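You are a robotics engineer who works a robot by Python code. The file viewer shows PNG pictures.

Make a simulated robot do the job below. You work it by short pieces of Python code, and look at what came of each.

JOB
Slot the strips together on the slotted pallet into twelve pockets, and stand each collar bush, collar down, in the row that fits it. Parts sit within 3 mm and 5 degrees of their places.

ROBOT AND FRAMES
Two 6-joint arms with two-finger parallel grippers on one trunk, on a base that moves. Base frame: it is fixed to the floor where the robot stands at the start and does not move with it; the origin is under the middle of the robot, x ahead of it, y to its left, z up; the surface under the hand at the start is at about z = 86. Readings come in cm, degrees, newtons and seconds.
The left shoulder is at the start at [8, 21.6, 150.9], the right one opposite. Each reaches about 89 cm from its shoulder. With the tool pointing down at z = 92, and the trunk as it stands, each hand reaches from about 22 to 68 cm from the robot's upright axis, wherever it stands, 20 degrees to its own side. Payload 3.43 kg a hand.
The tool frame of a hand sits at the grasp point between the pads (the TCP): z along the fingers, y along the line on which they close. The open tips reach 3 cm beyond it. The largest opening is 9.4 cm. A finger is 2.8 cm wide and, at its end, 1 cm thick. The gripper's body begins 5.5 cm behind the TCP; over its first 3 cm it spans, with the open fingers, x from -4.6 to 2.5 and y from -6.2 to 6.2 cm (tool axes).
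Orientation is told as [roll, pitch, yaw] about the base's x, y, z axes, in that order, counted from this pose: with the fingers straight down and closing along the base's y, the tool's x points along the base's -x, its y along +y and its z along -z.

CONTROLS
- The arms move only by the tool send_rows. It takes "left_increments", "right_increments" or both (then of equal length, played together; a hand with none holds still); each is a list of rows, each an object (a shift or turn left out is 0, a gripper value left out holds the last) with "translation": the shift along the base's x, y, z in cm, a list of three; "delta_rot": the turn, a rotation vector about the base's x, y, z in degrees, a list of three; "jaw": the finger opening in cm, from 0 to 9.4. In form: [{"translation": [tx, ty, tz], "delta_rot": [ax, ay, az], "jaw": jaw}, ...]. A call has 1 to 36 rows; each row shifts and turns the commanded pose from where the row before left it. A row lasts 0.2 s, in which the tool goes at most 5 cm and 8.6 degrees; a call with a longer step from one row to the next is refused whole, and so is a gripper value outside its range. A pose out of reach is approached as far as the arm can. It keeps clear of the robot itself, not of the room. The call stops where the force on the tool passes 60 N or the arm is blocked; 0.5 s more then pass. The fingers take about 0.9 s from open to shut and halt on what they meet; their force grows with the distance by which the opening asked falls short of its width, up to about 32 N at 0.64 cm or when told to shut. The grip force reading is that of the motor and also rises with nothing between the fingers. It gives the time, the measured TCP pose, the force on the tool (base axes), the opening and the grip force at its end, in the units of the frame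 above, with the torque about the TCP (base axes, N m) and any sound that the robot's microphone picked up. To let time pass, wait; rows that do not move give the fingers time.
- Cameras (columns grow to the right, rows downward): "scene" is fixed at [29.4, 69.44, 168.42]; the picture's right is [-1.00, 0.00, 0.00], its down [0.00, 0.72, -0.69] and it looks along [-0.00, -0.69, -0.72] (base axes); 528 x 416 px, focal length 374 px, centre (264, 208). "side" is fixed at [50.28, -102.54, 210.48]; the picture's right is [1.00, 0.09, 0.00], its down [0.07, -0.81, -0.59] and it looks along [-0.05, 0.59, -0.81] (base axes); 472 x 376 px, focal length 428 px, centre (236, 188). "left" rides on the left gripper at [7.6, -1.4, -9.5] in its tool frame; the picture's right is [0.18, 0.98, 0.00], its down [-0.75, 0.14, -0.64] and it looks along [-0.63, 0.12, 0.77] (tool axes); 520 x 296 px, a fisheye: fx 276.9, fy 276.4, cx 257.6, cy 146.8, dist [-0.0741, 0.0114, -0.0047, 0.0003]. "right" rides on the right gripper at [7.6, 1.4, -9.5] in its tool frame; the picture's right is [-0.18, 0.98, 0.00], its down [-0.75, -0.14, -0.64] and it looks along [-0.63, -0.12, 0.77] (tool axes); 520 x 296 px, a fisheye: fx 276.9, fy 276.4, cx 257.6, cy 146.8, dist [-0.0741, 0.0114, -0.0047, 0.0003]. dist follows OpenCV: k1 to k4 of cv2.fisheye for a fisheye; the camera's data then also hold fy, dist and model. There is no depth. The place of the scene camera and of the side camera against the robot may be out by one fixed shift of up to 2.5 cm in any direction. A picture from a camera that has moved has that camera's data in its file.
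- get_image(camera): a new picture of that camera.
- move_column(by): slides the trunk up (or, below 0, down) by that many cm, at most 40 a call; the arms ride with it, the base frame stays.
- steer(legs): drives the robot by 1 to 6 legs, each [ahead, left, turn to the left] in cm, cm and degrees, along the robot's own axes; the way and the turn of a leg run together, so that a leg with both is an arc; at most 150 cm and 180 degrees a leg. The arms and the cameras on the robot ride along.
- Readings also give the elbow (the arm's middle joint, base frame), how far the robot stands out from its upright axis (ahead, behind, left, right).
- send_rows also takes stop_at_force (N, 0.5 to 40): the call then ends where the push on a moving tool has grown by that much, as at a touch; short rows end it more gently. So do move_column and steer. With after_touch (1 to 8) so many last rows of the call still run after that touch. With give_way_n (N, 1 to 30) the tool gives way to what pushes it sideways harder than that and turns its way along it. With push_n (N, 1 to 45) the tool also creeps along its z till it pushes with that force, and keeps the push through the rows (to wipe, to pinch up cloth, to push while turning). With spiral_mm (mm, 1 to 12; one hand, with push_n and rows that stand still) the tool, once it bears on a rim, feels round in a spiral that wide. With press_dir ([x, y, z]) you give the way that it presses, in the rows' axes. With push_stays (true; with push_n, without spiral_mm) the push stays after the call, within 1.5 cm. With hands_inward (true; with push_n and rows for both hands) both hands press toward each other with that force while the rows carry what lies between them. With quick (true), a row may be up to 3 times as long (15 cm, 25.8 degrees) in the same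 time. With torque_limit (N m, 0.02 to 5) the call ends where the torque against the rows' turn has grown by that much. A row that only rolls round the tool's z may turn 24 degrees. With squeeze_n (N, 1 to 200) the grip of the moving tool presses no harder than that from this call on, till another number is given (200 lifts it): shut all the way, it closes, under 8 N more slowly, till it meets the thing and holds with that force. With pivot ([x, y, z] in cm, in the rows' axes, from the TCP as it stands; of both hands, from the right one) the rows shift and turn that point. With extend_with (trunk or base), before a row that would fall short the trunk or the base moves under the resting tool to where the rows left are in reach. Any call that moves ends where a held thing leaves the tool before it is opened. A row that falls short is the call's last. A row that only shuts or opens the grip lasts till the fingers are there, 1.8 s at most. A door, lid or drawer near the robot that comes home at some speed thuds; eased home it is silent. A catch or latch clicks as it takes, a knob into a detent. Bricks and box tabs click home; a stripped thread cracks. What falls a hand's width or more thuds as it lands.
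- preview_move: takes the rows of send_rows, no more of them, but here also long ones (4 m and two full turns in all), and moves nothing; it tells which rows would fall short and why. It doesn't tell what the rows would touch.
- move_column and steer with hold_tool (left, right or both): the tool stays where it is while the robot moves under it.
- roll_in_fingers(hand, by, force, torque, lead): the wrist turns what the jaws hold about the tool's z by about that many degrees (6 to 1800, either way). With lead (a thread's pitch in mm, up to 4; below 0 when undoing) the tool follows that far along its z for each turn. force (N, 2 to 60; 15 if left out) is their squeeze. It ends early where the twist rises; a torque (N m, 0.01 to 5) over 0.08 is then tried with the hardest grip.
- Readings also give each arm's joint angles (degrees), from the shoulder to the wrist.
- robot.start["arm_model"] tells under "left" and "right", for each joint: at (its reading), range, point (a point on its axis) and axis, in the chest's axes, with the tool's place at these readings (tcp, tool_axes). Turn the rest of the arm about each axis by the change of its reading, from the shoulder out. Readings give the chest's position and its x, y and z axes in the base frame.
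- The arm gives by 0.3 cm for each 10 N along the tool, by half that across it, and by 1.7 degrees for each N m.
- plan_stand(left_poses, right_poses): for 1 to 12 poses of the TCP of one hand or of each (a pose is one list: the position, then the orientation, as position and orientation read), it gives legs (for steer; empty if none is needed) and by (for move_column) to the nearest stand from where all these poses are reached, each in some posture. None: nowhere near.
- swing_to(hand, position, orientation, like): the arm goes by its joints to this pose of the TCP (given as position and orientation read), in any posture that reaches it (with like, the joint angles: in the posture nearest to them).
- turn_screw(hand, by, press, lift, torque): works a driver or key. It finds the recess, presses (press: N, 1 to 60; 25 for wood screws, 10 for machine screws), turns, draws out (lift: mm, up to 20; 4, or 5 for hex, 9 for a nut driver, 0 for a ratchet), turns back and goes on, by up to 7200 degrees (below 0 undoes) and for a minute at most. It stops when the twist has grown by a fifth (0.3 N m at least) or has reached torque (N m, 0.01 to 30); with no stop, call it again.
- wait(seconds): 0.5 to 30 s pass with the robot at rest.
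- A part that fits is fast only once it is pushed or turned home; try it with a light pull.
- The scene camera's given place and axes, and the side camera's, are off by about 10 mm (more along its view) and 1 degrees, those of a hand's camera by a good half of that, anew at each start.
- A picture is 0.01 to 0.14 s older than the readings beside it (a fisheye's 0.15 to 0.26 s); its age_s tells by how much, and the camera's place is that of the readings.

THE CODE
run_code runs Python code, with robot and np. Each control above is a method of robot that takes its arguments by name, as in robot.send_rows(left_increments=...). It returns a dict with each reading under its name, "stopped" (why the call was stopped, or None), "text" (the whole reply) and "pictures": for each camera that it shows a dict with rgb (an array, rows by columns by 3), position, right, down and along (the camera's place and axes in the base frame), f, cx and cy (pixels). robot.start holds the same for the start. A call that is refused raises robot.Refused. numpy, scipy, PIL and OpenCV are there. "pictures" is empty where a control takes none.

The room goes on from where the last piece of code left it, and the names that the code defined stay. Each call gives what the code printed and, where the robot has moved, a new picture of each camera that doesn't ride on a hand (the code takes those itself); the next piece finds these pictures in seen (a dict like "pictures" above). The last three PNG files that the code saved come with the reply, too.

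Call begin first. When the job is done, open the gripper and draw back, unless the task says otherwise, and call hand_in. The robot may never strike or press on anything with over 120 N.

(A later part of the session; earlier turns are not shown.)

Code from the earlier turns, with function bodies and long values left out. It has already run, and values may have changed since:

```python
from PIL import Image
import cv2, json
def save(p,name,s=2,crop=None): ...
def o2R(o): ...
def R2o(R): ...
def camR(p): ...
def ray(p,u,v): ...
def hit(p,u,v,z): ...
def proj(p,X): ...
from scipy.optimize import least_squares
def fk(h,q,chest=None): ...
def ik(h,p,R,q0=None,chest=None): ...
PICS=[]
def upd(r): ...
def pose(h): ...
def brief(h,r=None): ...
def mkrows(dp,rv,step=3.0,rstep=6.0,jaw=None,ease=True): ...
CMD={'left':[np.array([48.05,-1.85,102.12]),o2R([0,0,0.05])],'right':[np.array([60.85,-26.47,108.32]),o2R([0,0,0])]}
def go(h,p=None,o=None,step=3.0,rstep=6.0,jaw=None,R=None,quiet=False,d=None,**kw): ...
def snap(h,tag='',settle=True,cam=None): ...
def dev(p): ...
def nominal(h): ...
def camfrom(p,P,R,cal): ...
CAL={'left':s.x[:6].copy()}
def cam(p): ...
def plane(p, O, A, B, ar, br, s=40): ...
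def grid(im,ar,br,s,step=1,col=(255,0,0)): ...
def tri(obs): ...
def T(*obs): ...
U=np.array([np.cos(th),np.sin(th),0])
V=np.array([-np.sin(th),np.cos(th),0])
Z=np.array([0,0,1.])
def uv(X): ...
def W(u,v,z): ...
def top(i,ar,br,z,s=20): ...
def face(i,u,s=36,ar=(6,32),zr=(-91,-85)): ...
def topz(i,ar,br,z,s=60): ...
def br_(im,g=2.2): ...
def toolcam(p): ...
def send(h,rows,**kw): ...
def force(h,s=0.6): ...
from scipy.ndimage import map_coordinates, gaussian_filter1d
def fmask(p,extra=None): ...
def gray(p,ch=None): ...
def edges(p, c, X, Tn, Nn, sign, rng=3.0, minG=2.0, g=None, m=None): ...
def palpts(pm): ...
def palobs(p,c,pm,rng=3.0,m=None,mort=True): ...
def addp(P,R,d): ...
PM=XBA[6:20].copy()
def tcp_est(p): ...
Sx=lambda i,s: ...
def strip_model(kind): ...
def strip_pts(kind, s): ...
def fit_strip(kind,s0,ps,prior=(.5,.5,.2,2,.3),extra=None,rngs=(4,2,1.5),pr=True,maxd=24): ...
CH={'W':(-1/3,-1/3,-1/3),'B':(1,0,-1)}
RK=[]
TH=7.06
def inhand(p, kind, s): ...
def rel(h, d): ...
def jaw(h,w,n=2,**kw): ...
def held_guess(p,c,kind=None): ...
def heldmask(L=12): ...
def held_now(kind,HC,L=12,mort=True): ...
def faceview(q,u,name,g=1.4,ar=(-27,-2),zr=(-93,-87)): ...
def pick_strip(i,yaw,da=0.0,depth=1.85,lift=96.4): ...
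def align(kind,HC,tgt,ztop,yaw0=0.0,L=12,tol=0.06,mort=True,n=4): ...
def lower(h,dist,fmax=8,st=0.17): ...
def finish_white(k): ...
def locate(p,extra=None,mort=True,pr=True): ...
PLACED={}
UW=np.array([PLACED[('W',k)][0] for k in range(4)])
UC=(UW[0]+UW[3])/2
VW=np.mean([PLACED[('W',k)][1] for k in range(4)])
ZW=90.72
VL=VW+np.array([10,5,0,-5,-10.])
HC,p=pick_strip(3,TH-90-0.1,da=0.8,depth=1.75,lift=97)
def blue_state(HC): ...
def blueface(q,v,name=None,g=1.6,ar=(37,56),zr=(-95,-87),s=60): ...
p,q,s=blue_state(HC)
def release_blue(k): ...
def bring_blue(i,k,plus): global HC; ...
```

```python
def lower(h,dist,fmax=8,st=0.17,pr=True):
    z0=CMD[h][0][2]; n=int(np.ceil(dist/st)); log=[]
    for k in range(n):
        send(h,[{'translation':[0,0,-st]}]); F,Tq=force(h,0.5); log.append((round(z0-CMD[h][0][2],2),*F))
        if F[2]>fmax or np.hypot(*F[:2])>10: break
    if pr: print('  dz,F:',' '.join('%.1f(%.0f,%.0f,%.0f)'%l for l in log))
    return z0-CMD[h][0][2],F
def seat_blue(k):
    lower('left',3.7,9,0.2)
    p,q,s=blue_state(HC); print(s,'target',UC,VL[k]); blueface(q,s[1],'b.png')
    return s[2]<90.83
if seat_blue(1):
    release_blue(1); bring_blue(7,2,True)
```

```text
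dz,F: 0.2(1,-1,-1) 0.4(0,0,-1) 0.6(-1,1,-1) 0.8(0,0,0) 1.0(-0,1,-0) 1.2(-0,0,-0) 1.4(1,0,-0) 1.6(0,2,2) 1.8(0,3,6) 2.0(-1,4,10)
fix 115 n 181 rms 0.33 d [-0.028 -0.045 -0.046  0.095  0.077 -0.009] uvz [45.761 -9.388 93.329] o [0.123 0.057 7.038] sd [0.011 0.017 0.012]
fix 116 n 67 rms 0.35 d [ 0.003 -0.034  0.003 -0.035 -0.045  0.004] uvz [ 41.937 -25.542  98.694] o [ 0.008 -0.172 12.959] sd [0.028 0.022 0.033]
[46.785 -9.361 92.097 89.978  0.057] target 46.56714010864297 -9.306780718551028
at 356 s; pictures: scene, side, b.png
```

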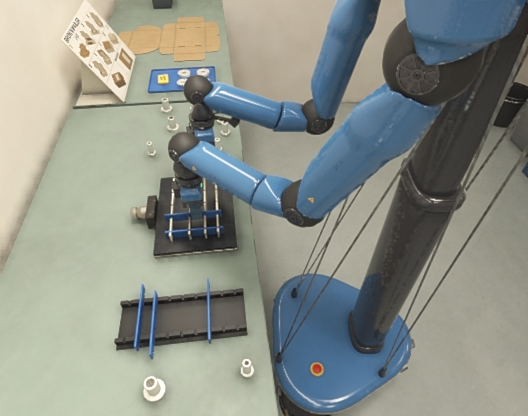

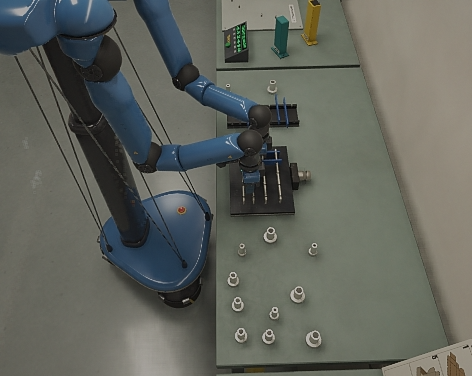

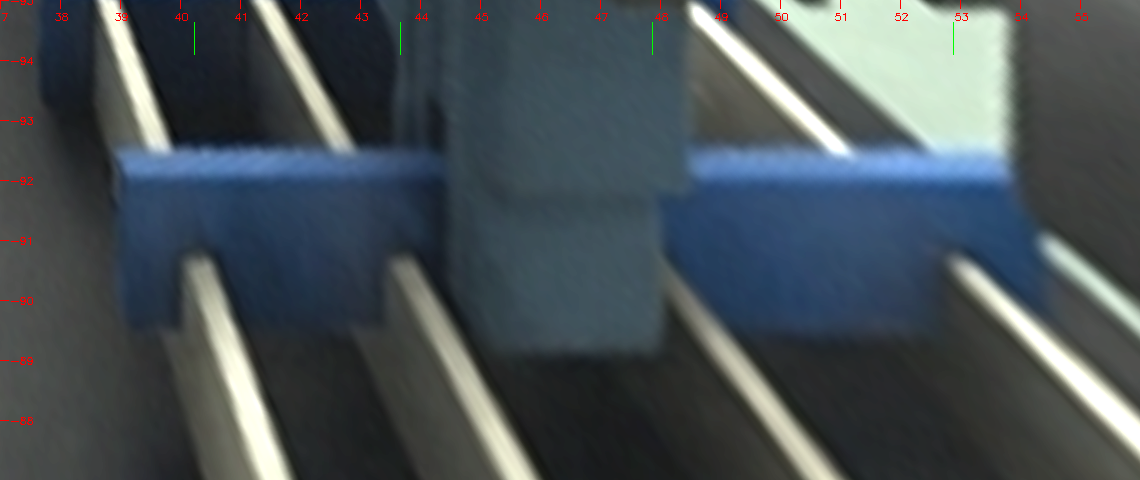

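```python
go('left',d=[0,0,0.6],quiet=True)
go('left',d=rel('left',[-0.2,0.03,0]),quiet=True); print(force('left'))
p,q,s=blue_state(HC); print(s,'target',UC,VL[1]); blueface(q,s[1],'a.png')
```

```text
(array([ 0.7,  0. , -0.6]), array([-0.04,  0.01,  0.  ]))
fix 117 n 183 rms 0.36 d [-0.037 -0.01   0.033  0.072  0.016 -0.098] uvz [45.608 -9.381 93.434] o [0.06  0.206 7.006] sd [0.012 0.017 0.012]
fix 118 n 67 rms 0.33 d [ 0.047  0.008 -0.011 -0.021 -0.035 -0.006] uvz [ 42.075 -25.622  98.633] o [ 0.101 -0.144 13.01 ] sd [0.028 0.022 0.033]
[46.63  -9.356 92.199 89.946  0.206] target 46.56714010864297 -9.306780718551028
at 358 s; pictures: scene, side, a.png
```

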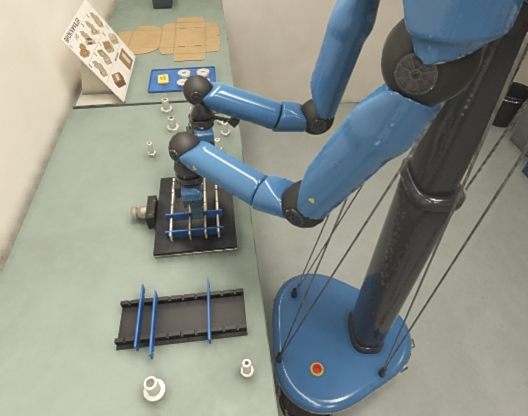

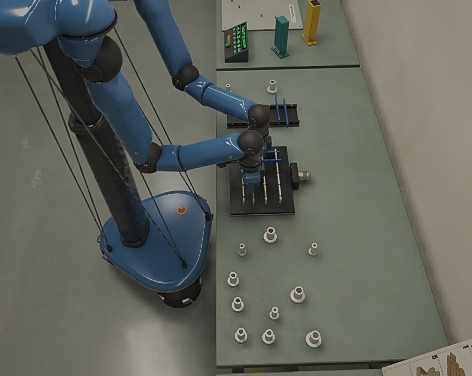

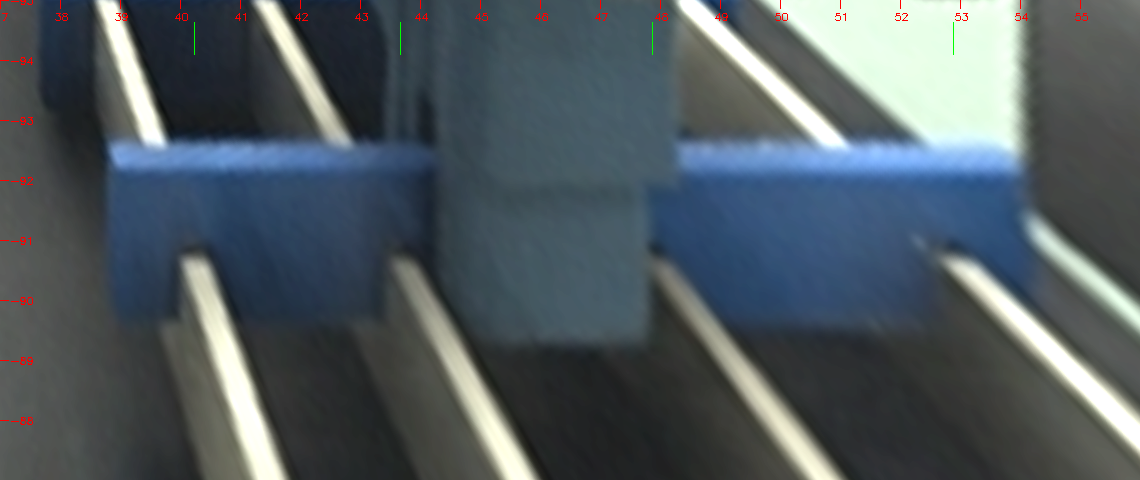

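```python
go('left',d=rel('left',[-0.04,0.02,0]),quiet=True)
ok=seat_blue(1); print(ok)
```

```text
dz,F: 0.2(0,0,-0) 0.4(-0,1,0) 0.6(0,0,-0) 0.8(0,0,-0) 1.0(-0,1,-0) 1.2(-1,-1,-0) 1.4(0,0,-0) 1.6(0,1,-0) 1.8(-1,1,7) 2.0(0,2,11)
fix 119 n 181 rms 0.30 d [-0.01  -0.045 -0.026  0.032 -0.007 -0.03 ] uvz [45.556 -9.397 92.061] o [0.05  0.179 6.986] sd [0.011 0.016 0.011]
fix 120 n 67 rms 0.34 d [ 0.035 -0.043 -0.035 -0.094 -0.054 -0.021] uvz [ 41.945 -25.551  98.678] o [ 0.024 -0.201 12.995] sd [0.028 0.022 0.033]
[46.578 -9.373 90.827 89.926  0.179] target 46.56714010864297 -9.306780718551028
True
at 369 s; pictures: scene, side, b.png
```

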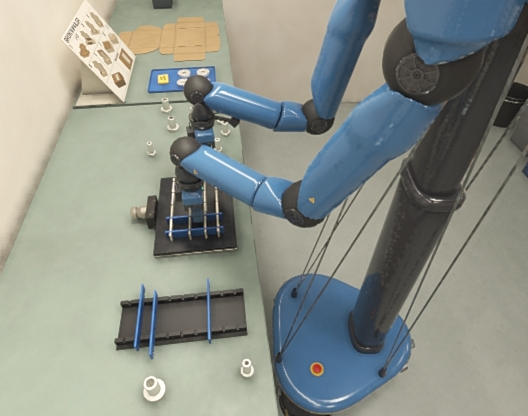

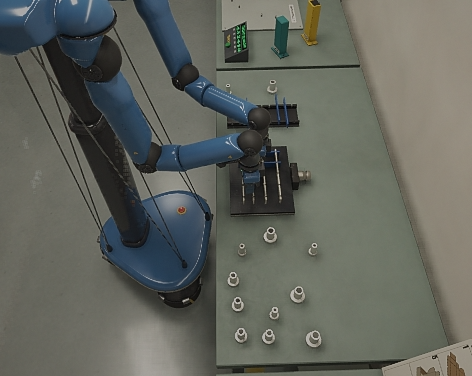

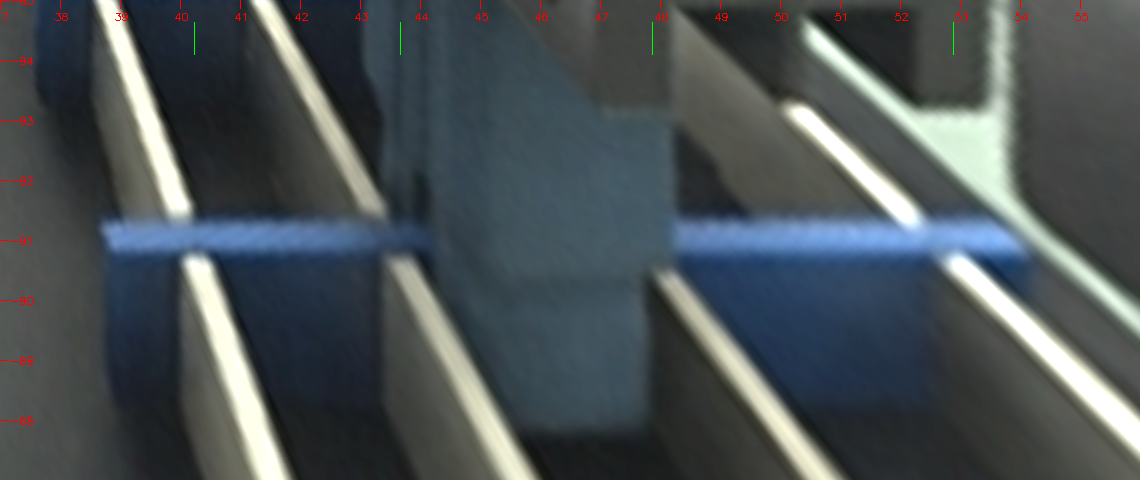

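```python
def blue_end(q,s):
    ar=(37.9,40.0); zr=(-(s[2]-0.5),-(s[2]-2.0))
    im=plane(q,W(0,s[1]-.2,0),U,-Z,ar,zr,100).astype(float); pr=(im[...,2]-im[...,0]).mean(0)
    d=gaussian_filter1d(pr,5,order=1); d[:15]=0; d[-15:]=0; return ar[0]+d.argmax()/100
for a,b in((103,104),(115,116),(117,118),(119,120)):
    s=held_guess(PICS[a],HC if a>105 else [-.802,.025,1.298]); print(a,s[:3],blue_end(PICS[b],s))
def half_blue(k):
    p,q,s=blue_state(HC); lower('left',s[2]-92.45,5,0.25)
    for it in range(4):
        p,q,s=blue_state(HC); en=blue_end(q,s); e=np.array([38.79-en,VL[k]-0.03-s[1],0]); print(s,'end',en,'err',e)
        if abs(e[0])<0.06 and abs(e[1])<0.09 or it==3 or abs(e[0])>0.4: break
        go('left',d=rel('left',e),quiet=True)
    blueface(q,s[1],'c.png')
release_blue(1); bring_blue(7,2,True)
```

```text
103 [46.5   -4.356 90.721] 38.73
115 [46.785 -9.361 92.097] 38.93
117 [46.63  -9.356 92.199] 38.79
119 [46.578 -9.373 90.827] 38.75
left p [46.13 -3.74 97.38] o [0.  0.2 7. ] F [0.  1.5 0.2] T [-0.02  0.01  0.  ] w 1.52 g 0.2 t 372.2 stop None
B uvz yaw pitch [59.006 18.339 90.107 -0.053 -0.016] grow [0.035 0.   ] n 35 ends 0 rms 0.42 sd [0.009 0.3   0.06  0.11  0.15 ]
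hover [-0.77   0.008  3.399] 0.31763109027598785 -0.012771071658924753
B uvz yaw pitch [58.916 18.338 90.106 -0.024 -0.016] grow [0.017 0.   ] n 29 ends 0 rms 0.27 sd [0.01  0.3   0.06  0.112 0.15 ]
pre [-0.907 -0.03   1.342] 0.2833283241993271 -0.03643213020252333
closed 0.32 (array([-2.3, -1.4, -0.4]), array([-0.03,  0.07, -0.1 ]))
HC [-0.907  0.025  1.342]
fix 124 n 249 rms 0.29 d [-0.063  0.023 -0.052 -0.016 -0.025 -0.042] uvz [ 45.738 -14.139  94.958] o [-0.13   0.033  7.004] sd [0.012 0.016 0.009]
fix 125 n 31 rms 0.37 d [-0.008  0.072  0.028  0.041  0.003  0.005] uvz [ 42.313 -30.301  98.663] o [ 0.14  -0.13  13.009] sd [0.036 0.036 0.061]
[ 46.644 -14.118  93.615  89.944   0.033] err [-0.077 -0.188  0.035]
fix 126 n 253 rms 0.29 d [-0.048  0.043  0.048  0.008  0.012 -0.019] uvz [ 45.639 -14.48   94.966] o [-0.085  0.027  7.009] sd [0.012 0.016 0.009]
fix 127 n 31 rms 0.32 d [ 0.007  0.051  0.027  0.032 -0.002  0.003] uvz [ 42.316 -30.313  98.672] o [ 0.126 -0.138 13.006] sd [0.036 0.036 0.06 ]
[ 46.545 -14.457  93.623  89.949   0.027] err [0.022 0.151 0.027]
fix 128 n 252 rms 0.29 d [-0.011 -0.014 -0.026 -0.028 -0.055  0.012] uvz [ 45.67  -14.366  95.032] o [-0.12   0.03   7.012] sd [0.012 0.017 0.009]
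fix 129 n 31 rms 0.32 d [-0.001  0.049  0.023  0.031  0.001  0.005] uvz [ 42.318 -30.315  98.668] o [ 0.127 -0.132 13.009] sd [0.036 0.036 0.06 ]
[ 46.576 -14.344  93.69   89.952   0.03 ] err [-0.009  0.038 -0.04 ]
at 395 s; pictures: scene, side, a.png
```

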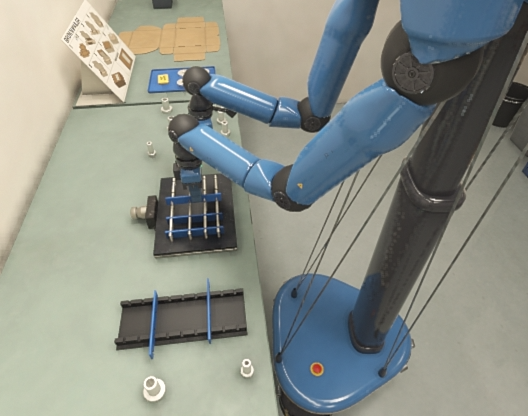

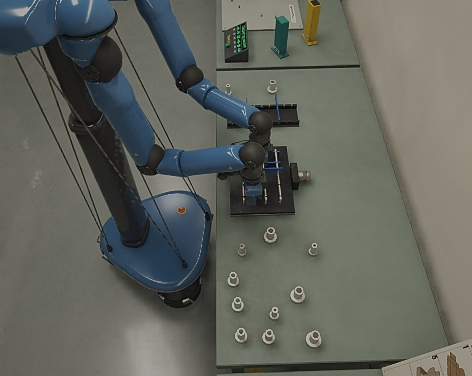

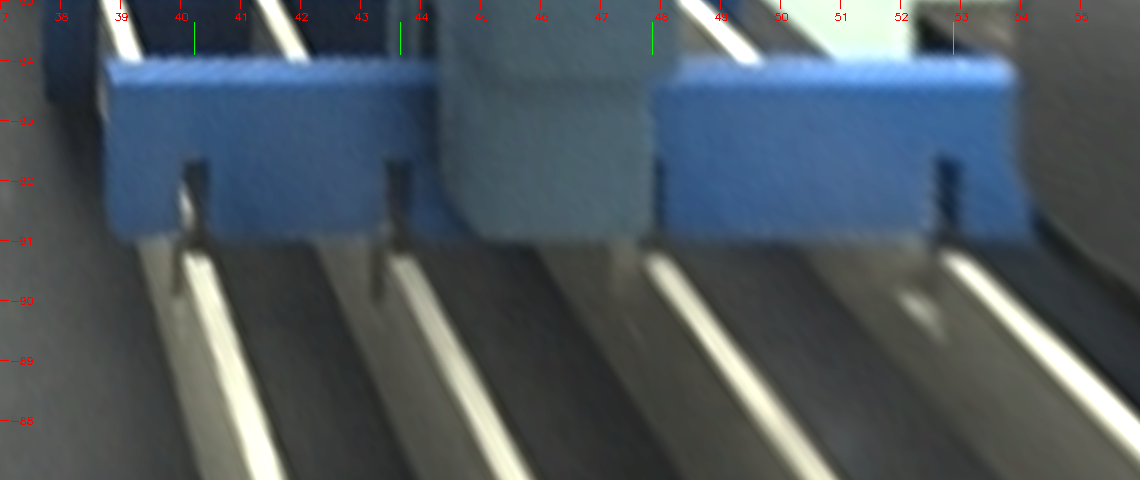

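```python
def half_blue(k):
    p,q,s=blue_state(HC); lower('left',s[2]-92.45,5,0.25)
    for it in range(4):
        p,q,s=blue_state(HC); en=blue_end(q,s); e=np.array([38.75-en,VL[k]-0.03-s[1],0]); print(s,'end',en,'err',e)
        if abs(e[0])<0.065 and abs(e[1])<0.09 or it==3 or abs(e[0])>0.4: break
        go('left',d=rel('left',e),quiet=True)
    blueface(q,s[1],'c.png')
half_blue(2); ok=seat_blue(2); print(ok)
```

```text
fix 130 n 252 rms 0.29 d [-0.01  -0.022 -0.02  -0.045 -0.016  0.023] uvz [ 45.67  -14.374  95.038] o [-0.134  0.069  7.024] sd [0.012 0.016 0.009]
fix 131 n 31 rms 0.31 d [ 0.006  0.047  0.025  0.03  -0.002  0.002] uvz [ 42.315 -30.317  98.67 ] o [ 0.125 -0.134 13.006] sd [0.036 0.036 0.061]
  dz,F: 0.2(-0,-0,0) 0.5(-0,0,-0) 0.8(-0,0,1) 1.0(0,-0,0) 1.2(-1,0,0)
fix 132 n 246 rms 0.32 d [ 0.118 -0.032 -0.011 -0.013 -0.053 -0.028] uvz [ 45.692 -14.351  93.832] o [-0.152  0.032  6.965] sd [0.011 0.015 0.008]
fix 133 n 31 rms 0.32 d [ 0.006  0.048  0.023  0.03  -0.002  0.004] uvz [ 42.315 -30.316  98.668] o [ 0.124 -0.135 13.008] sd [0.036 0.036 0.061]
[ 46.598 -14.331  92.489  89.905   0.032] end 38.769999999999996 err [-0.02  -0.006  0.   ]
  dz,F: 0.2(-1,1,-0) 0.4(0,-0,1) 0.6(0,0,-0) 0.8(-1,-1,0) 1.0(-0,-1,-1) 1.2(-0,-0,-0) 1.4(-1,-0,0) 1.6(-2,0,2) 1.8(-1,1,4) 2.0(-2,2,12)
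fix 134 n 227 rms 0.29 d [ 0.037  0.009 -0.072 -0.019 -0.048 -0.062] uvz [ 45.644 -14.383  92.23 ] o [-0.131  0.053  6.924] sd [0.01  0.014 0.007]
fix 135 n 31 rms 0.30 d [ 0.014 -0.002  0.006  0.002 -0.006  0.003] uvz [ 42.151 -30.243  98.747] o [ 0.071 -0.139 12.996] sd [0.036 0.036 0.061]
[ 46.55  -14.363  90.887  89.864   0.053] target 46.56714010864297 -14.306780718551028
False
at 412 s; pictures: scene, side, c.png, b.png
```

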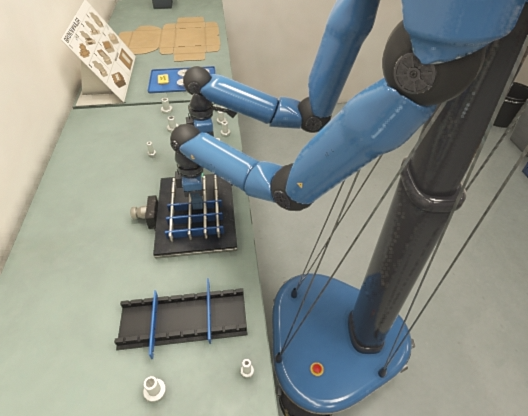

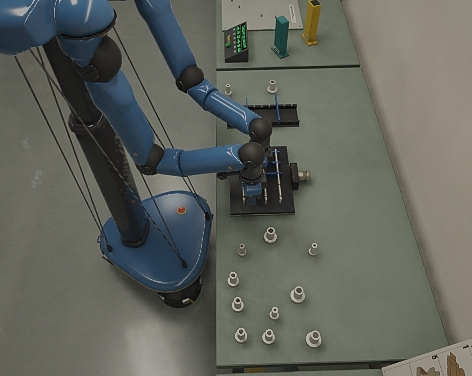

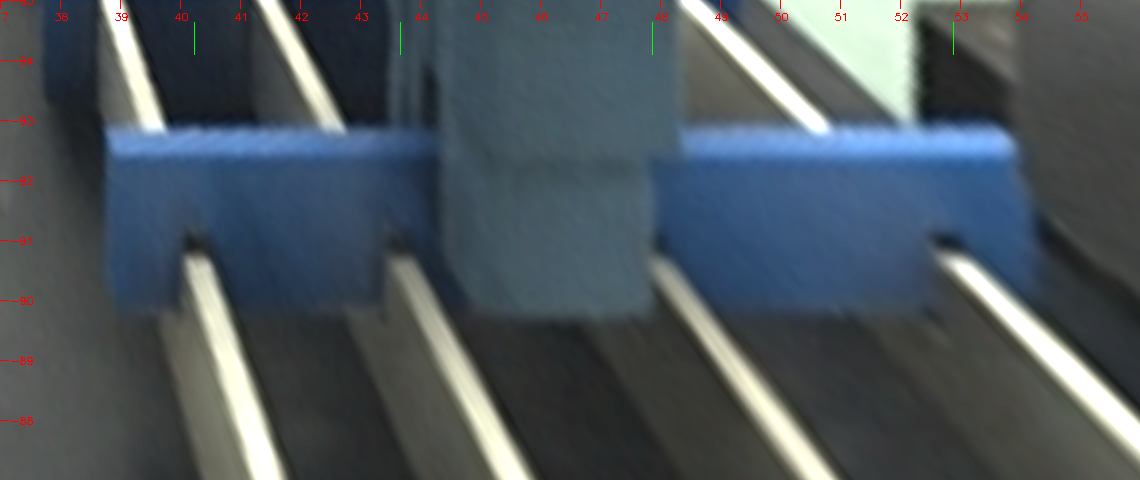

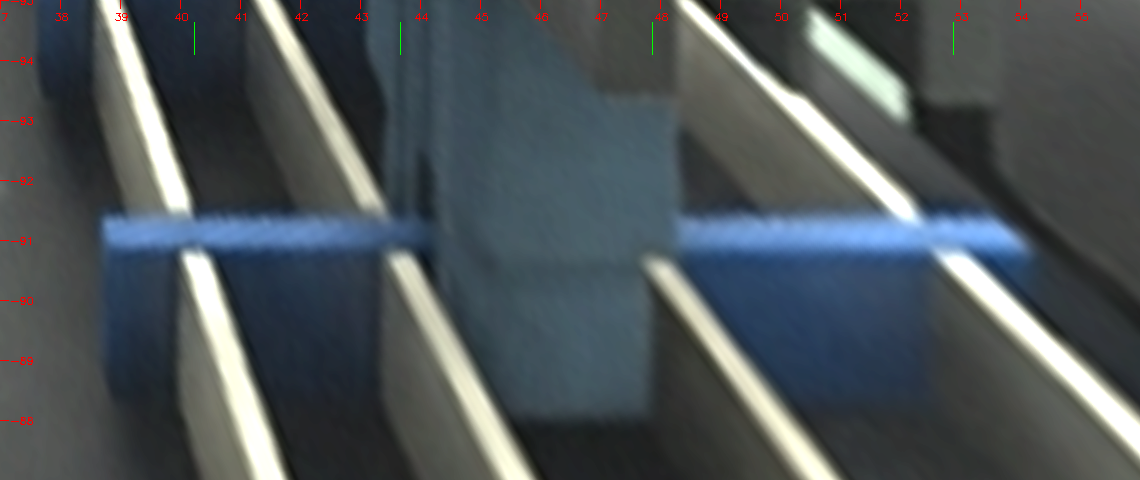

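```python
release_blue(2)
for i in (2,6): RK[i][2]=90.0
go('left',W(46,2,98),[0,0,TH],jaw=2.0,quiet=True)
print(ik('left',W(55.7,19.7,91),o2R([0,0,97])))
bring_blue(6,3,False)
```

```text
left p [46.92 -8.42 97.57] o [-0.1  0.1  7. ] F [-1.   0.3  0.1] T [ 0.02  0.   -0.01] w 1.51 g 0.1 t 415.8 stop None
(array([  6.201,  15.63 ,   0.   ,  78.275,   0.009, -93.913,  90.8  ]), np.float64(21.08719876578229), np.float64(5.684341886080802e-14))
B uvz yaw pitch [55.752 20.506 90.001  0.129 -0.179] grow [0.045 0.   ] n 41 ends 0 rms 0.52 sd [0.009 0.3   0.06  0.099 0.15 ]
hover [-0.77   0.086  3.566] -0.32397556620676676 -0.02327274833760027
B uvz yaw pitch [55.709 20.51  90.001  0.191 -0.177] grow [0.021 0.   ] n 24 ends 0 rms 0.48 sd [0.012 0.3   0.06  0.126 0.15 ]
pre [-0.871  0.188  1.36 ] -0.30092239615719224 -0.033159671579696445
B uvz yaw pitch [55.712 20.508 90.001  0.056 -0.176] grow [0.027 0.   ] n 29 ends 0 rms 0.48 sd [0.01  0.3   0.06  0.117 0.15 ]
pre [-0.739 -0.047  1.233] -0.2187744849802418 0.013648350691380966
closed 0.3 (array([ 0.2,  0.3, -0.7]), array([0.07, 0.03, 0.  ]))
HC [-0.739  0.025  1.233]
fix 140 n 264 rms 0.30 d [-0.013 -0.093 -0.081 -0.019 -0.05  -0.078] uvz [ 45.777 -19.076  94.765] o [-0.196 -0.17   7.208] sd [0.013 0.013 0.01 ]
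fix 141 n 4 rms 0.14 d [ 0.011  0.009  0.008  0.007 -0.004 -0.007] uvz [ 42.033 -35.479  98.948] o [ 0.117 -0.13  12.978] sd [0.058 0.051 0.064]
[ 46.52  -19.053  93.535  90.148  -0.17 ] err [ 0.047 -0.254  0.115]
fix 142 n 259 rms 0.32 d [-0.013 -0.033 -0.077  0.036 -0.069 -0.098] uvz [ 45.846 -19.382  94.941] o [-0.179 -0.159  7.217] sd [0.013 0.013 0.011]
fix 143 n 4 rms 0.11 d [ 0.012  0.004  0.006  0.005 -0.004 -0.007] uvz [ 42.034 -35.475  98.946] o [ 0.112 -0.129 12.977] sd [0.058 0.051 0.064]
[ 46.589 -19.359  93.711  90.157  -0.159] err [-0.022  0.052 -0.061]
at 441 s; pictures: scene, side, a.png
```

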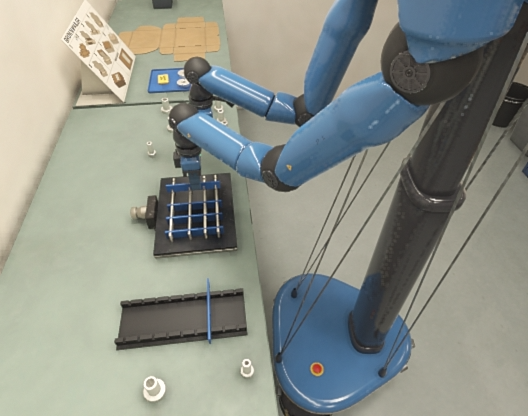

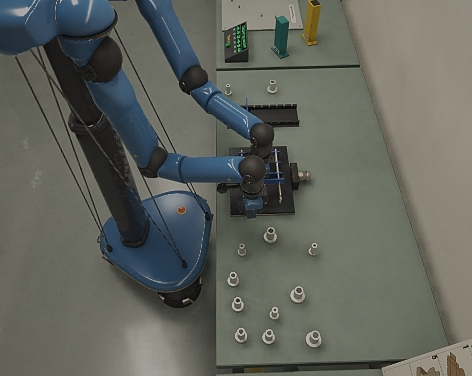

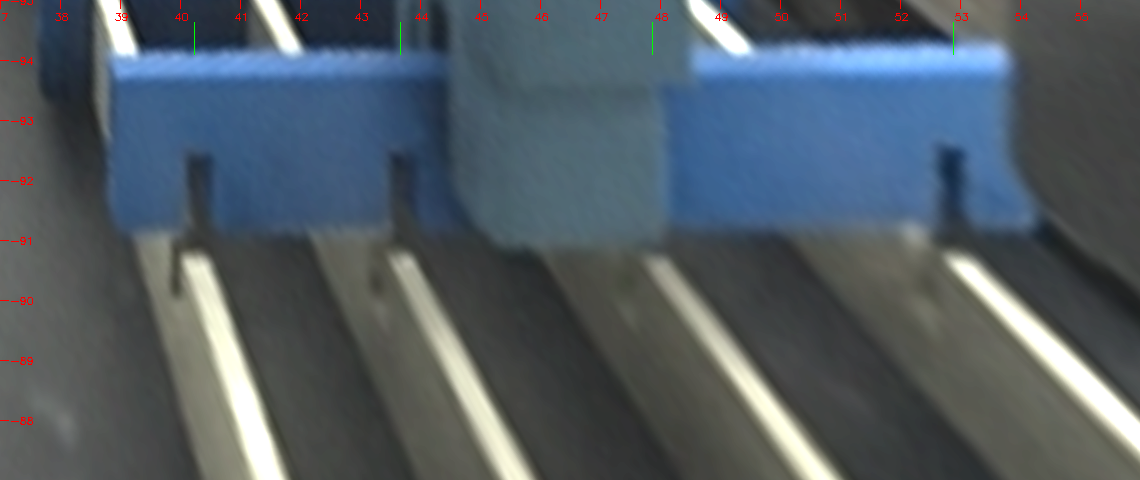

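```python
import inspect
def locate(p,extra=None,mort=False,pr=True,maxd=None):
    P,R=tcp_est(p); d=np.zeros(6); m=fmask(p,extra); cal=CAL[p['hand']]
    Xp=palpts(PM)[0]; SP=[]; maxd=maxd or (22 if p['hand']=='left' else 28)
    for (kind,k),s in PLACED.items():
        X,Tn,Nn=strip_pts(kind,s); isend=strip_model(kind)[1][:,0]==0
        X=X+Nn*np.where(isend,0.03,0.015)[:,None]; keep=np.ones(len(X),bool)
        if kind=='W':
            vv=X@V
            for (k2,j) in PLACED:
                if k2=='B': keep&=np.abs(vv-VL[j])>0.5
        SP.append((kind,X[keep],Tn[keep],Nn[keep],isend[keep]))
    gs={k:gray(p,CH[k]) for k in'WB'}
    for rng in(3,1.5):
        c=camfrom(p,*addp(P,R,d),cal); j,e,n,sg=palobs(p,c,PM,rng,m,mort); XX=[Xp[j]];E=[e];N=[n];SG=[sg]
        for kind,X,Tn,Nn,isend in SP:
            ok,e,n,G=edges(p,c,X,Tn,Nn,np.ones(len(X)),rng,10 if kind=='W' else 6,gs[kind],m); ok&=np.linalg.norm(X-c['position'],axis=1)<maxd
            XX.append(X[ok]);E.append(e[ok]);N.append(n[ok]);SG.append(np.where(isend[ok],.5,1.0))
        XX,E,N,SG=map(np.concatenate,(XX,E,N,SG))
        def res(d):
            r=((proj(camfrom(p,*addp(P,R,d),cal),XX)-E)*N).sum(1)/SG; r=np.sign(r)*np.sqrt(4*np.log1p(r*r/4))
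            return np.r_[r*.6,d[:3]/.07,d[3:]/.12]
        s=least_squares(res,d); d=s.x
    p['fix']=addp(P,R,d)
    if pr: print('fix',p['id'],'n',len(XX),'rms %.2f'%np.sqrt(np.mean(s.fun**2)),'d',d,'uvz',np.r_[uv(p['fix'][0]),p['fix'][0][2]],'o',R2o(p['fix'][1]))
    return p['fix']
half_blue(3); ok=seat_blue(3); print(ok)
```

```text
fix 144 n 246 rms 0.26 d [-0.01  -0.042 -0.081  0.028 -0.054 -0.106] uvz [ 45.854 -19.388  94.937] o [-0.189 -0.144  7.209]
fix 145 n 62 rms 0.24 d [ 0.016  0.022 -0.004 -0.001 -0.003 -0.011] uvz [ 42.041 -35.457  98.946] o [ 0.106 -0.127 12.973]
  dz,F: 0.2(0,-0,-0) 0.5(-0,-0,0) 0.8(-0,0,-0) 1.0(-4,-1,-0) 1.2(-3,0,1) 1.5(-1,0,1)
fix 146 n 248 rms 0.28 d [-0.125  0.027  0.019  0.059 -0.017 -0.053] uvz [ 45.747 -19.431  93.542] o [-0.127 -0.036  7.247]
fix 147 n 69 rms 0.25 d [-0.076  0.025 -0.015 -0.004  0.035  0.043] uvz [ 41.93  -35.441  98.94 ] o [ 0.111 -0.095 13.027]
[ 46.487 -19.406  92.31   90.187  -0.036] end 38.68 err [0.07  0.069 0.   ]
fix 148 n 246 rms 0.34 d [-0.172 -0.019 -0.108  0.037 -0.008 -0.054] uvz [ 45.757 -19.38   93.525] o [-0.227  0.052  7.171]
fix 149 n 67 rms 0.27 d [-0.073  0.017 -0.02  -0.012  0.028  0.05 ] uvz [ 41.9   -35.466  98.936] o [ 0.104 -0.107 13.031]
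[ 46.495 -19.358  92.291  90.111   0.052] end 38.68 err [0.07  0.022 0.   ]
fix 150 n 242 rms 0.34 d [-0.147 -0.023 -0.121  0.093 -0.02   0.032] uvz [ 45.795 -19.348  93.553] o [-0.174  0.011  7.182]
fix 151 n 68 rms 0.31 d [-0.079 -0.004  0.     0.002  0.011  0.068] uvz [ 41.906 -35.492  98.956] o [ 0.116 -0.127 13.053]
[ 46.534 -19.325  92.32   90.122   0.011] end 38.67 err [ 0.08  -0.012  0.   ]
fix 152 n 142 rms 0.40 d [ 0.028 -0.137 -0.054  0.026  0.146  0.029] uvz [ 46.107 -19.338  93.528] o [-0.168  0.07   7.193]
fix 153 n 67 rms 0.33 d [-0.099 -0.011 -0.005 -0.01   0.018  0.082] uvz [ 41.886 -35.486  98.945] o [ 0.105 -0.109 13.071]
[ 46.845 -19.315  92.295  90.133   0.07 ] end 38.699999999999996 err [ 0.05  -0.021  0.   ]
  dz,F: 0.2(-1,-0,-0) 0.4(0,1,2) 0.6(-1,1,7) 0.8(-2,1,11)
fix 154 n 255 rms 0.23 d [ 0.002 -0.012 -0.088  0.071 -0.031 -0.034] uvz [ 46.175 -19.35   93.254] o [-0.246  0.018  7.161]
fix 155 n 73 rms 0.24 d [ 0.044  0.015  0.032  0.024 -0.012 -0.043] uvz [ 41.943 -35.418  98.977] o [ 0.098 -0.146 12.965]
[ 46.914 -19.329  92.021  90.101   0.018] target 46.56714010864297 -19.30678071855103
False
at 455 s; pictures: scene, side, c.png, b.png
```

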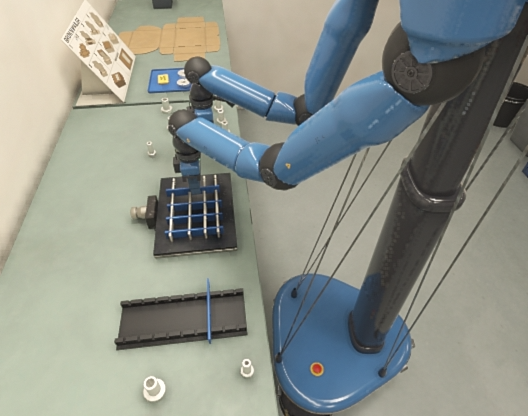

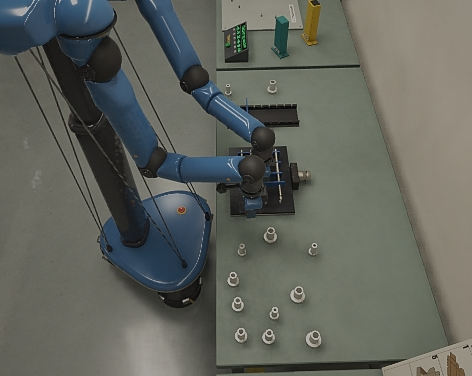

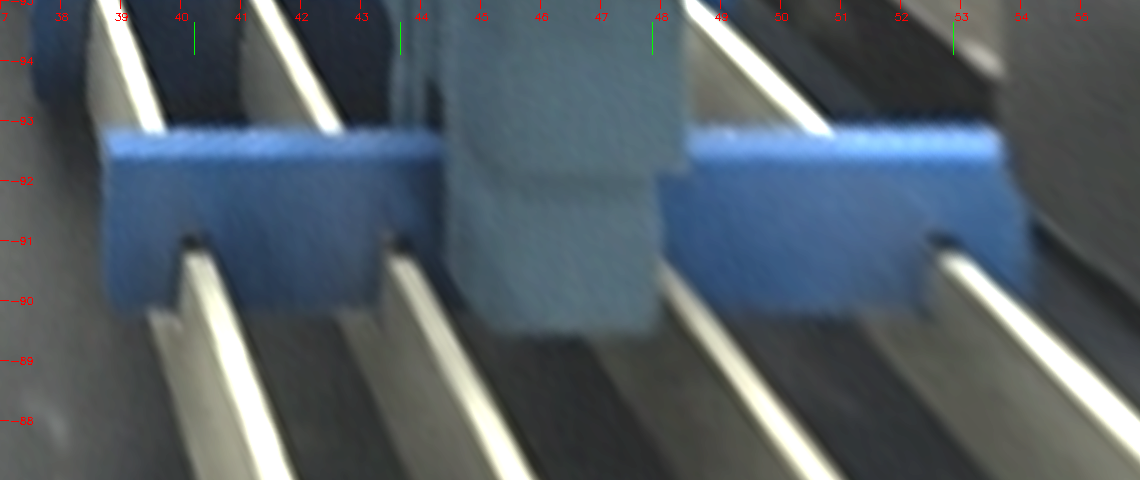

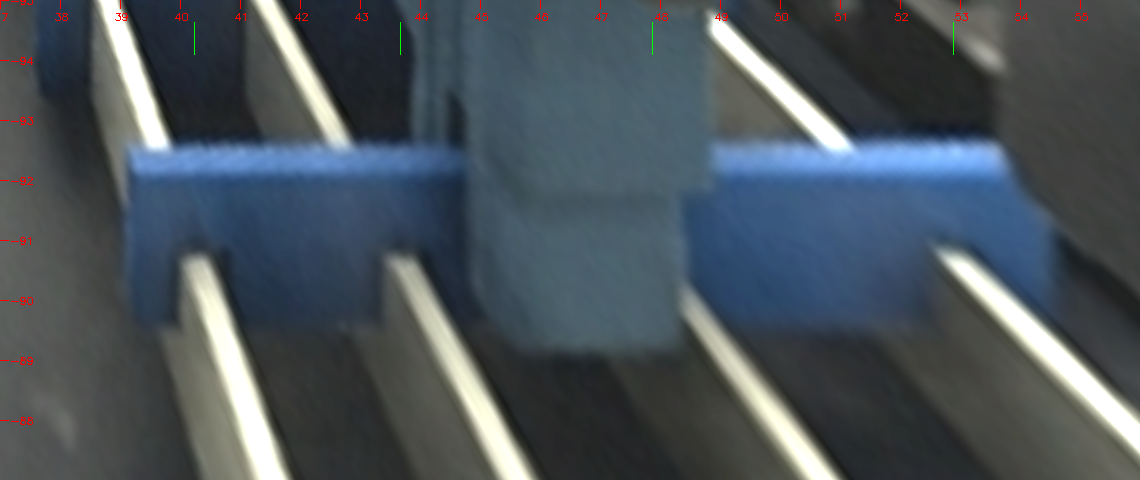

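```python
go('left',d=[0,0,0.7],quiet=True)
go('left',d=rel('left',[-0.3,0.0,0]),quiet=True); print(force('left',1))
p,q,s=blue_state(HC); print(s,'end',blue_end(q,s),'target',UC,VL[3]); blueface(q,s[1],'a.png')
```

```text
(array([ 0.6, -0.1,  0.1]), array([ 0.05, -0.01, -0.02]))
fix 156 n 249 rms 0.22 d [ 0.072 -0.006 -0.073  0.059  0.    -0.089] uvz [ 45.84  -19.363  93.401] o [-0.103 -0.17   7.19 ]
fix 157 n 69 rms 0.23 d [-0.028  0.038  0.005  0.017  0.021  0.01 ] uvz [ 42.057 -35.466  98.946] o [ 0.096 -0.118 13.003]
[ 46.583 -19.338  92.17   90.13   -0.17 ] end 38.78 target 46.56714010864297 -19.30678071855103
at 458 s; pictures: scene, side, a.png
```

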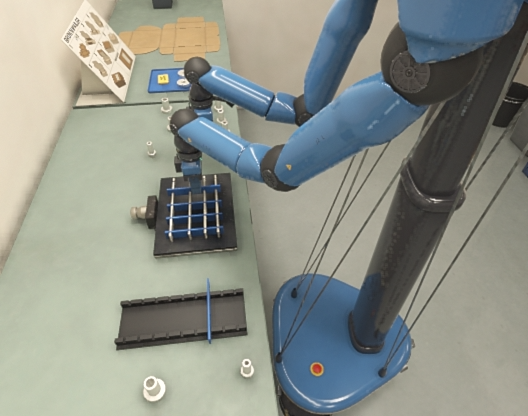

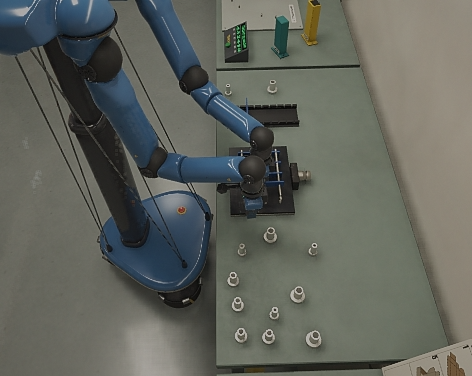

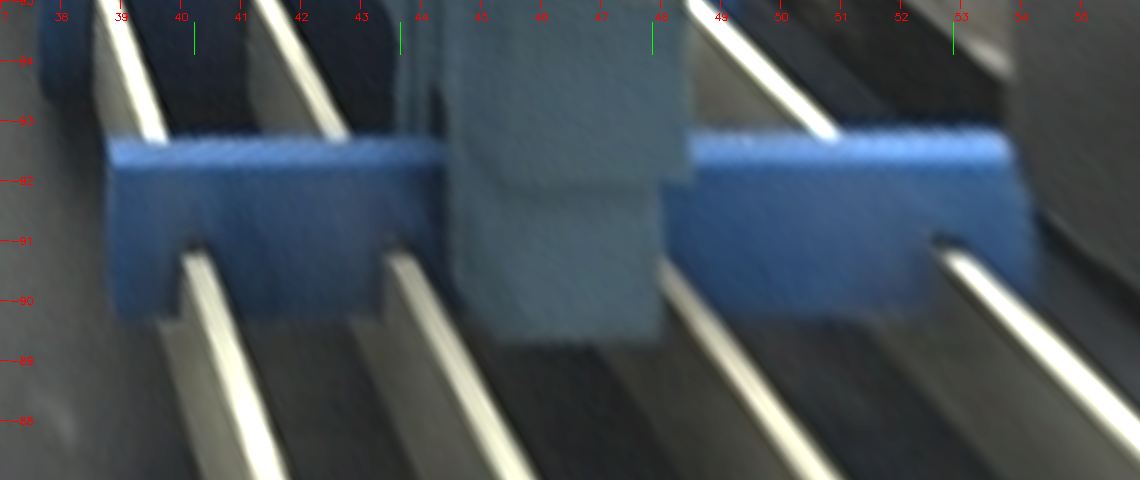

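```python
ok=seat_blue(3); print(ok)
```

```text
dz,F: 0.2(-2,0,-0) 0.4(-0,-1,-1) 0.6(-0,-0,-1) 0.8(-0,-1,-0) 1.0(-1,-0,-1) 1.2(-0,1,-0) 1.4(-1,0,-0) 1.6(-2,1,4) 1.8(-2,2,7) 2.0(-2,4,13)
fix 158 n 245 rms 0.28 d [-0.024 -0.133 -0.055  0.127 -0.006 -0.048] uvz [ 45.693 -19.379  91.989] o [-0.148  0.011  7.136]
fix 159 n 80 rms 0.30 d [-0.065  0.034 -0.005  0.001  0.025  0.033] uvz [ 41.868 -35.336  98.959] o [ 0.02  -0.144 13.009]
[ 46.432 -19.356  90.756  90.076   0.011] target 46.56714010864297 -19.30678071855103
True
at 468 s; pictures: scene, side, b.png
```

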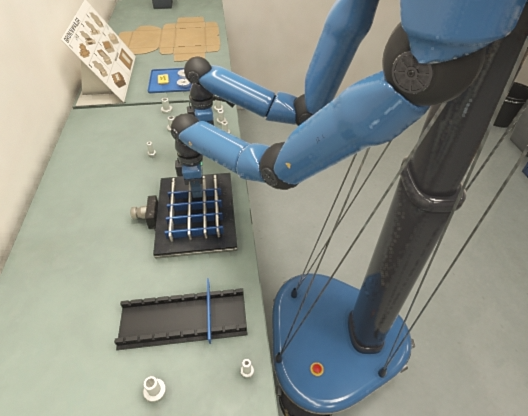

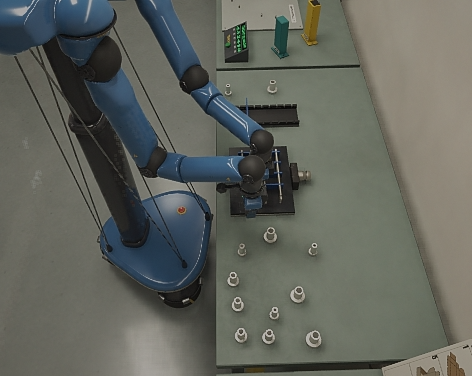

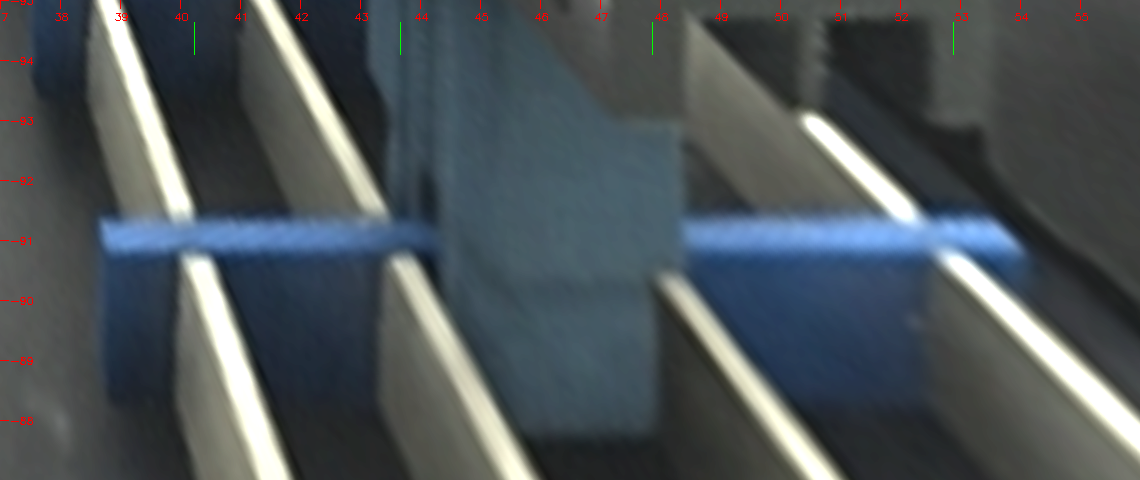

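```python
release_blue(3)
print(ik('left',W(45.8,-24.3,92),o2R([0,0,7])))
bring_blue(2,4,False)
```

```text
left p [ 47.71 -13.44  97.16] o [-0.3  0.   7.2] F [-0.1 -0.1  1. ] T [-0.02 -0.04 -0.03] w 1.5 g 0.1 t 471.5 stop None
(array([-44.57 ,  40.479,   0.   ,  39.159,   0.014, -79.639,  51.569]), np.float64(35.36110612912046), np.float64(5.684341886080802e-14))
B uvz yaw pitch [43.334 18.763 90.001 -0.044 -0.465] grow [0.031 0.   ] n 36 ends 0 rms 0.44 sd [0.01 0.3  0.06 0.1  0.15]
hover [-1.013  0.231  3.49 ] -0.13433399036066934 -0.4457650874265403
B uvz yaw pitch [43.352 18.764 90.    -0.018 -0.464] grow [0.019 0.   ] n 27 ends 0 rms 0.40 sd [0.011 0.3   0.06  0.128 0.15 ]
pre [-0.648  0.094  1.38 ] -0.16472109643900731 -0.4418897326608593
closed 0.27 (array([-0.7,  0.7, -0.9]), array([ 0.01, -0.01,  0.06]))
HC [-0.648  0.025  1.38 ]
fix 163 n 206 rms 0.25 d [-0.024  0.064 -0.064  0.06  -0.021 -0.032] uvz [ 45.931 -24.175  94.975] o [0.035 0.059 7.281]
fix 164 n 19 rms 0.44 d [-0.028  0.05   0.035  0.049  0.007  0.029] uvz [ 42.308 -40.577  98.833] o [ 0.143 -0.103 13.017]
[ 46.577 -24.146  93.593  90.221   0.059] err [-0.01  -0.16   0.057]
fix 165 n 209 rms 0.21 d [-0.019  0.008  0.017  0.044 -0.019 -0.065] uvz [ 45.969 -24.307  94.997] o [0.075 0.05  7.313]
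fix 166 n 19 rms 0.34 d [-0.015  0.02   0.009  0.014  0.009  0.009] uvz [ 42.309 -40.589  98.828] o [ 0.102 -0.095 12.997]
[ 46.615 -24.277  93.616  90.253   0.05 ] err [-0.048 -0.03   0.034]
at 495 s; pictures: scene, side, a.png
```

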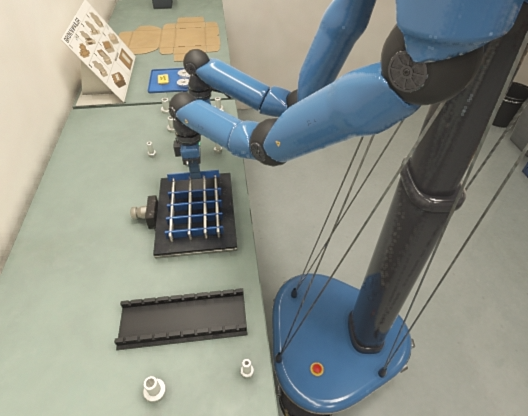

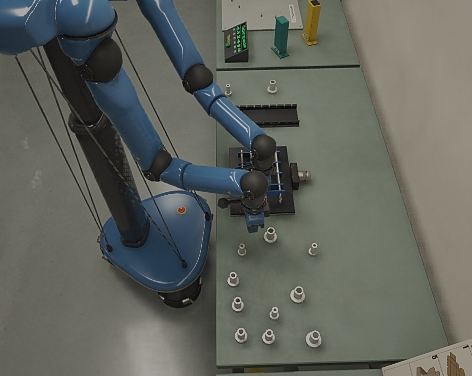

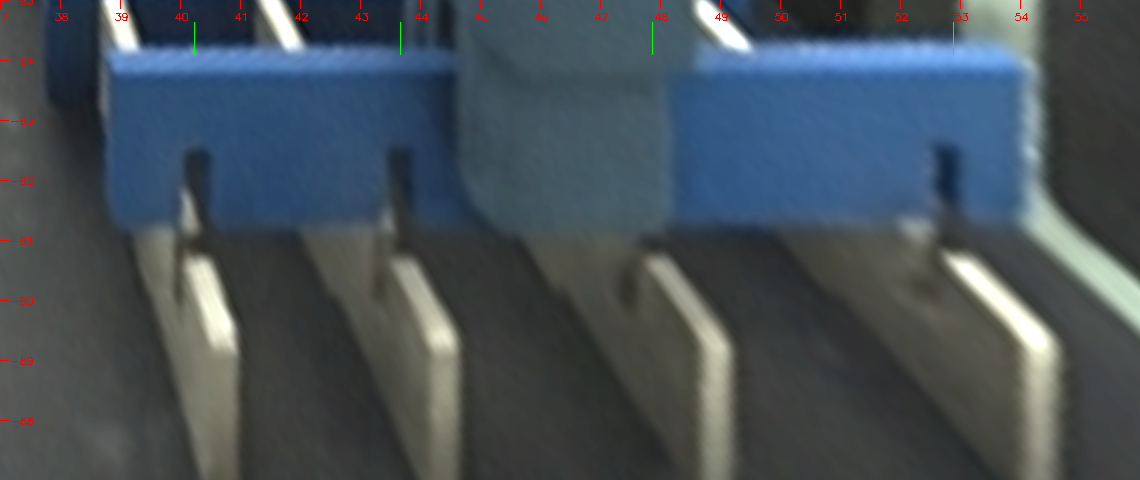

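```python
lower('left',1.0,5,0.25)
p,q,s=blue_state(HC); en=blue_end(q,s); print(s,en); blueface(q,s[1],'c.png')
if abs(en-38.74)<0.1: ok=seat_blue(4); print(ok)
```

```text
dz,F: 0.2(-1,-0,-0) 0.5(0,0,-0) 0.8(0,-0,-1) 1.0(-1,0,-0)
fix 167 n 226 rms 0.30 d [-0.114  0.034 -0.149 -0.037  0.039 -0.041] uvz [ 45.957 -24.405  94.065] o [-0.05   0.129  7.331]
fix 168 n 25 rms 0.41 d [-0.095  0.04   0.001  0.014  0.036  0.086] uvz [ 42.222 -40.568  98.82 ] o [ 0.111 -0.073 13.074]
[ 46.601 -24.378  92.683  90.271   0.129] 38.75
  dz,F: 0.2(-2,-1,0) 0.4(-1,-0,-1) 0.6(-3,-0,-0) 0.8(-3,-0,1) 1.0(-2,1,4) 1.2(-1,2,7) 1.4(-2,2,11)
fix 169 n 225 rms 0.31 d [-0.114 -0.013 -0.063 -0.082 -0.033 -0.098] uvz [ 45.952 -24.437  93.253] o [-0.149  0.406  7.385]
fix 170 n 29 rms 0.31 d [-0.049  0.039  0.006  0.02   0.02   0.04 ] uvz [ 42.15  -40.459  98.869] o [ 0.052 -0.141 13.078]
[ 46.59  -24.412  91.868  90.325   0.406] target 46.56714010864297 -24.30678071855103
False
at 507 s; pictures: scene, side, c.png, b.png
```

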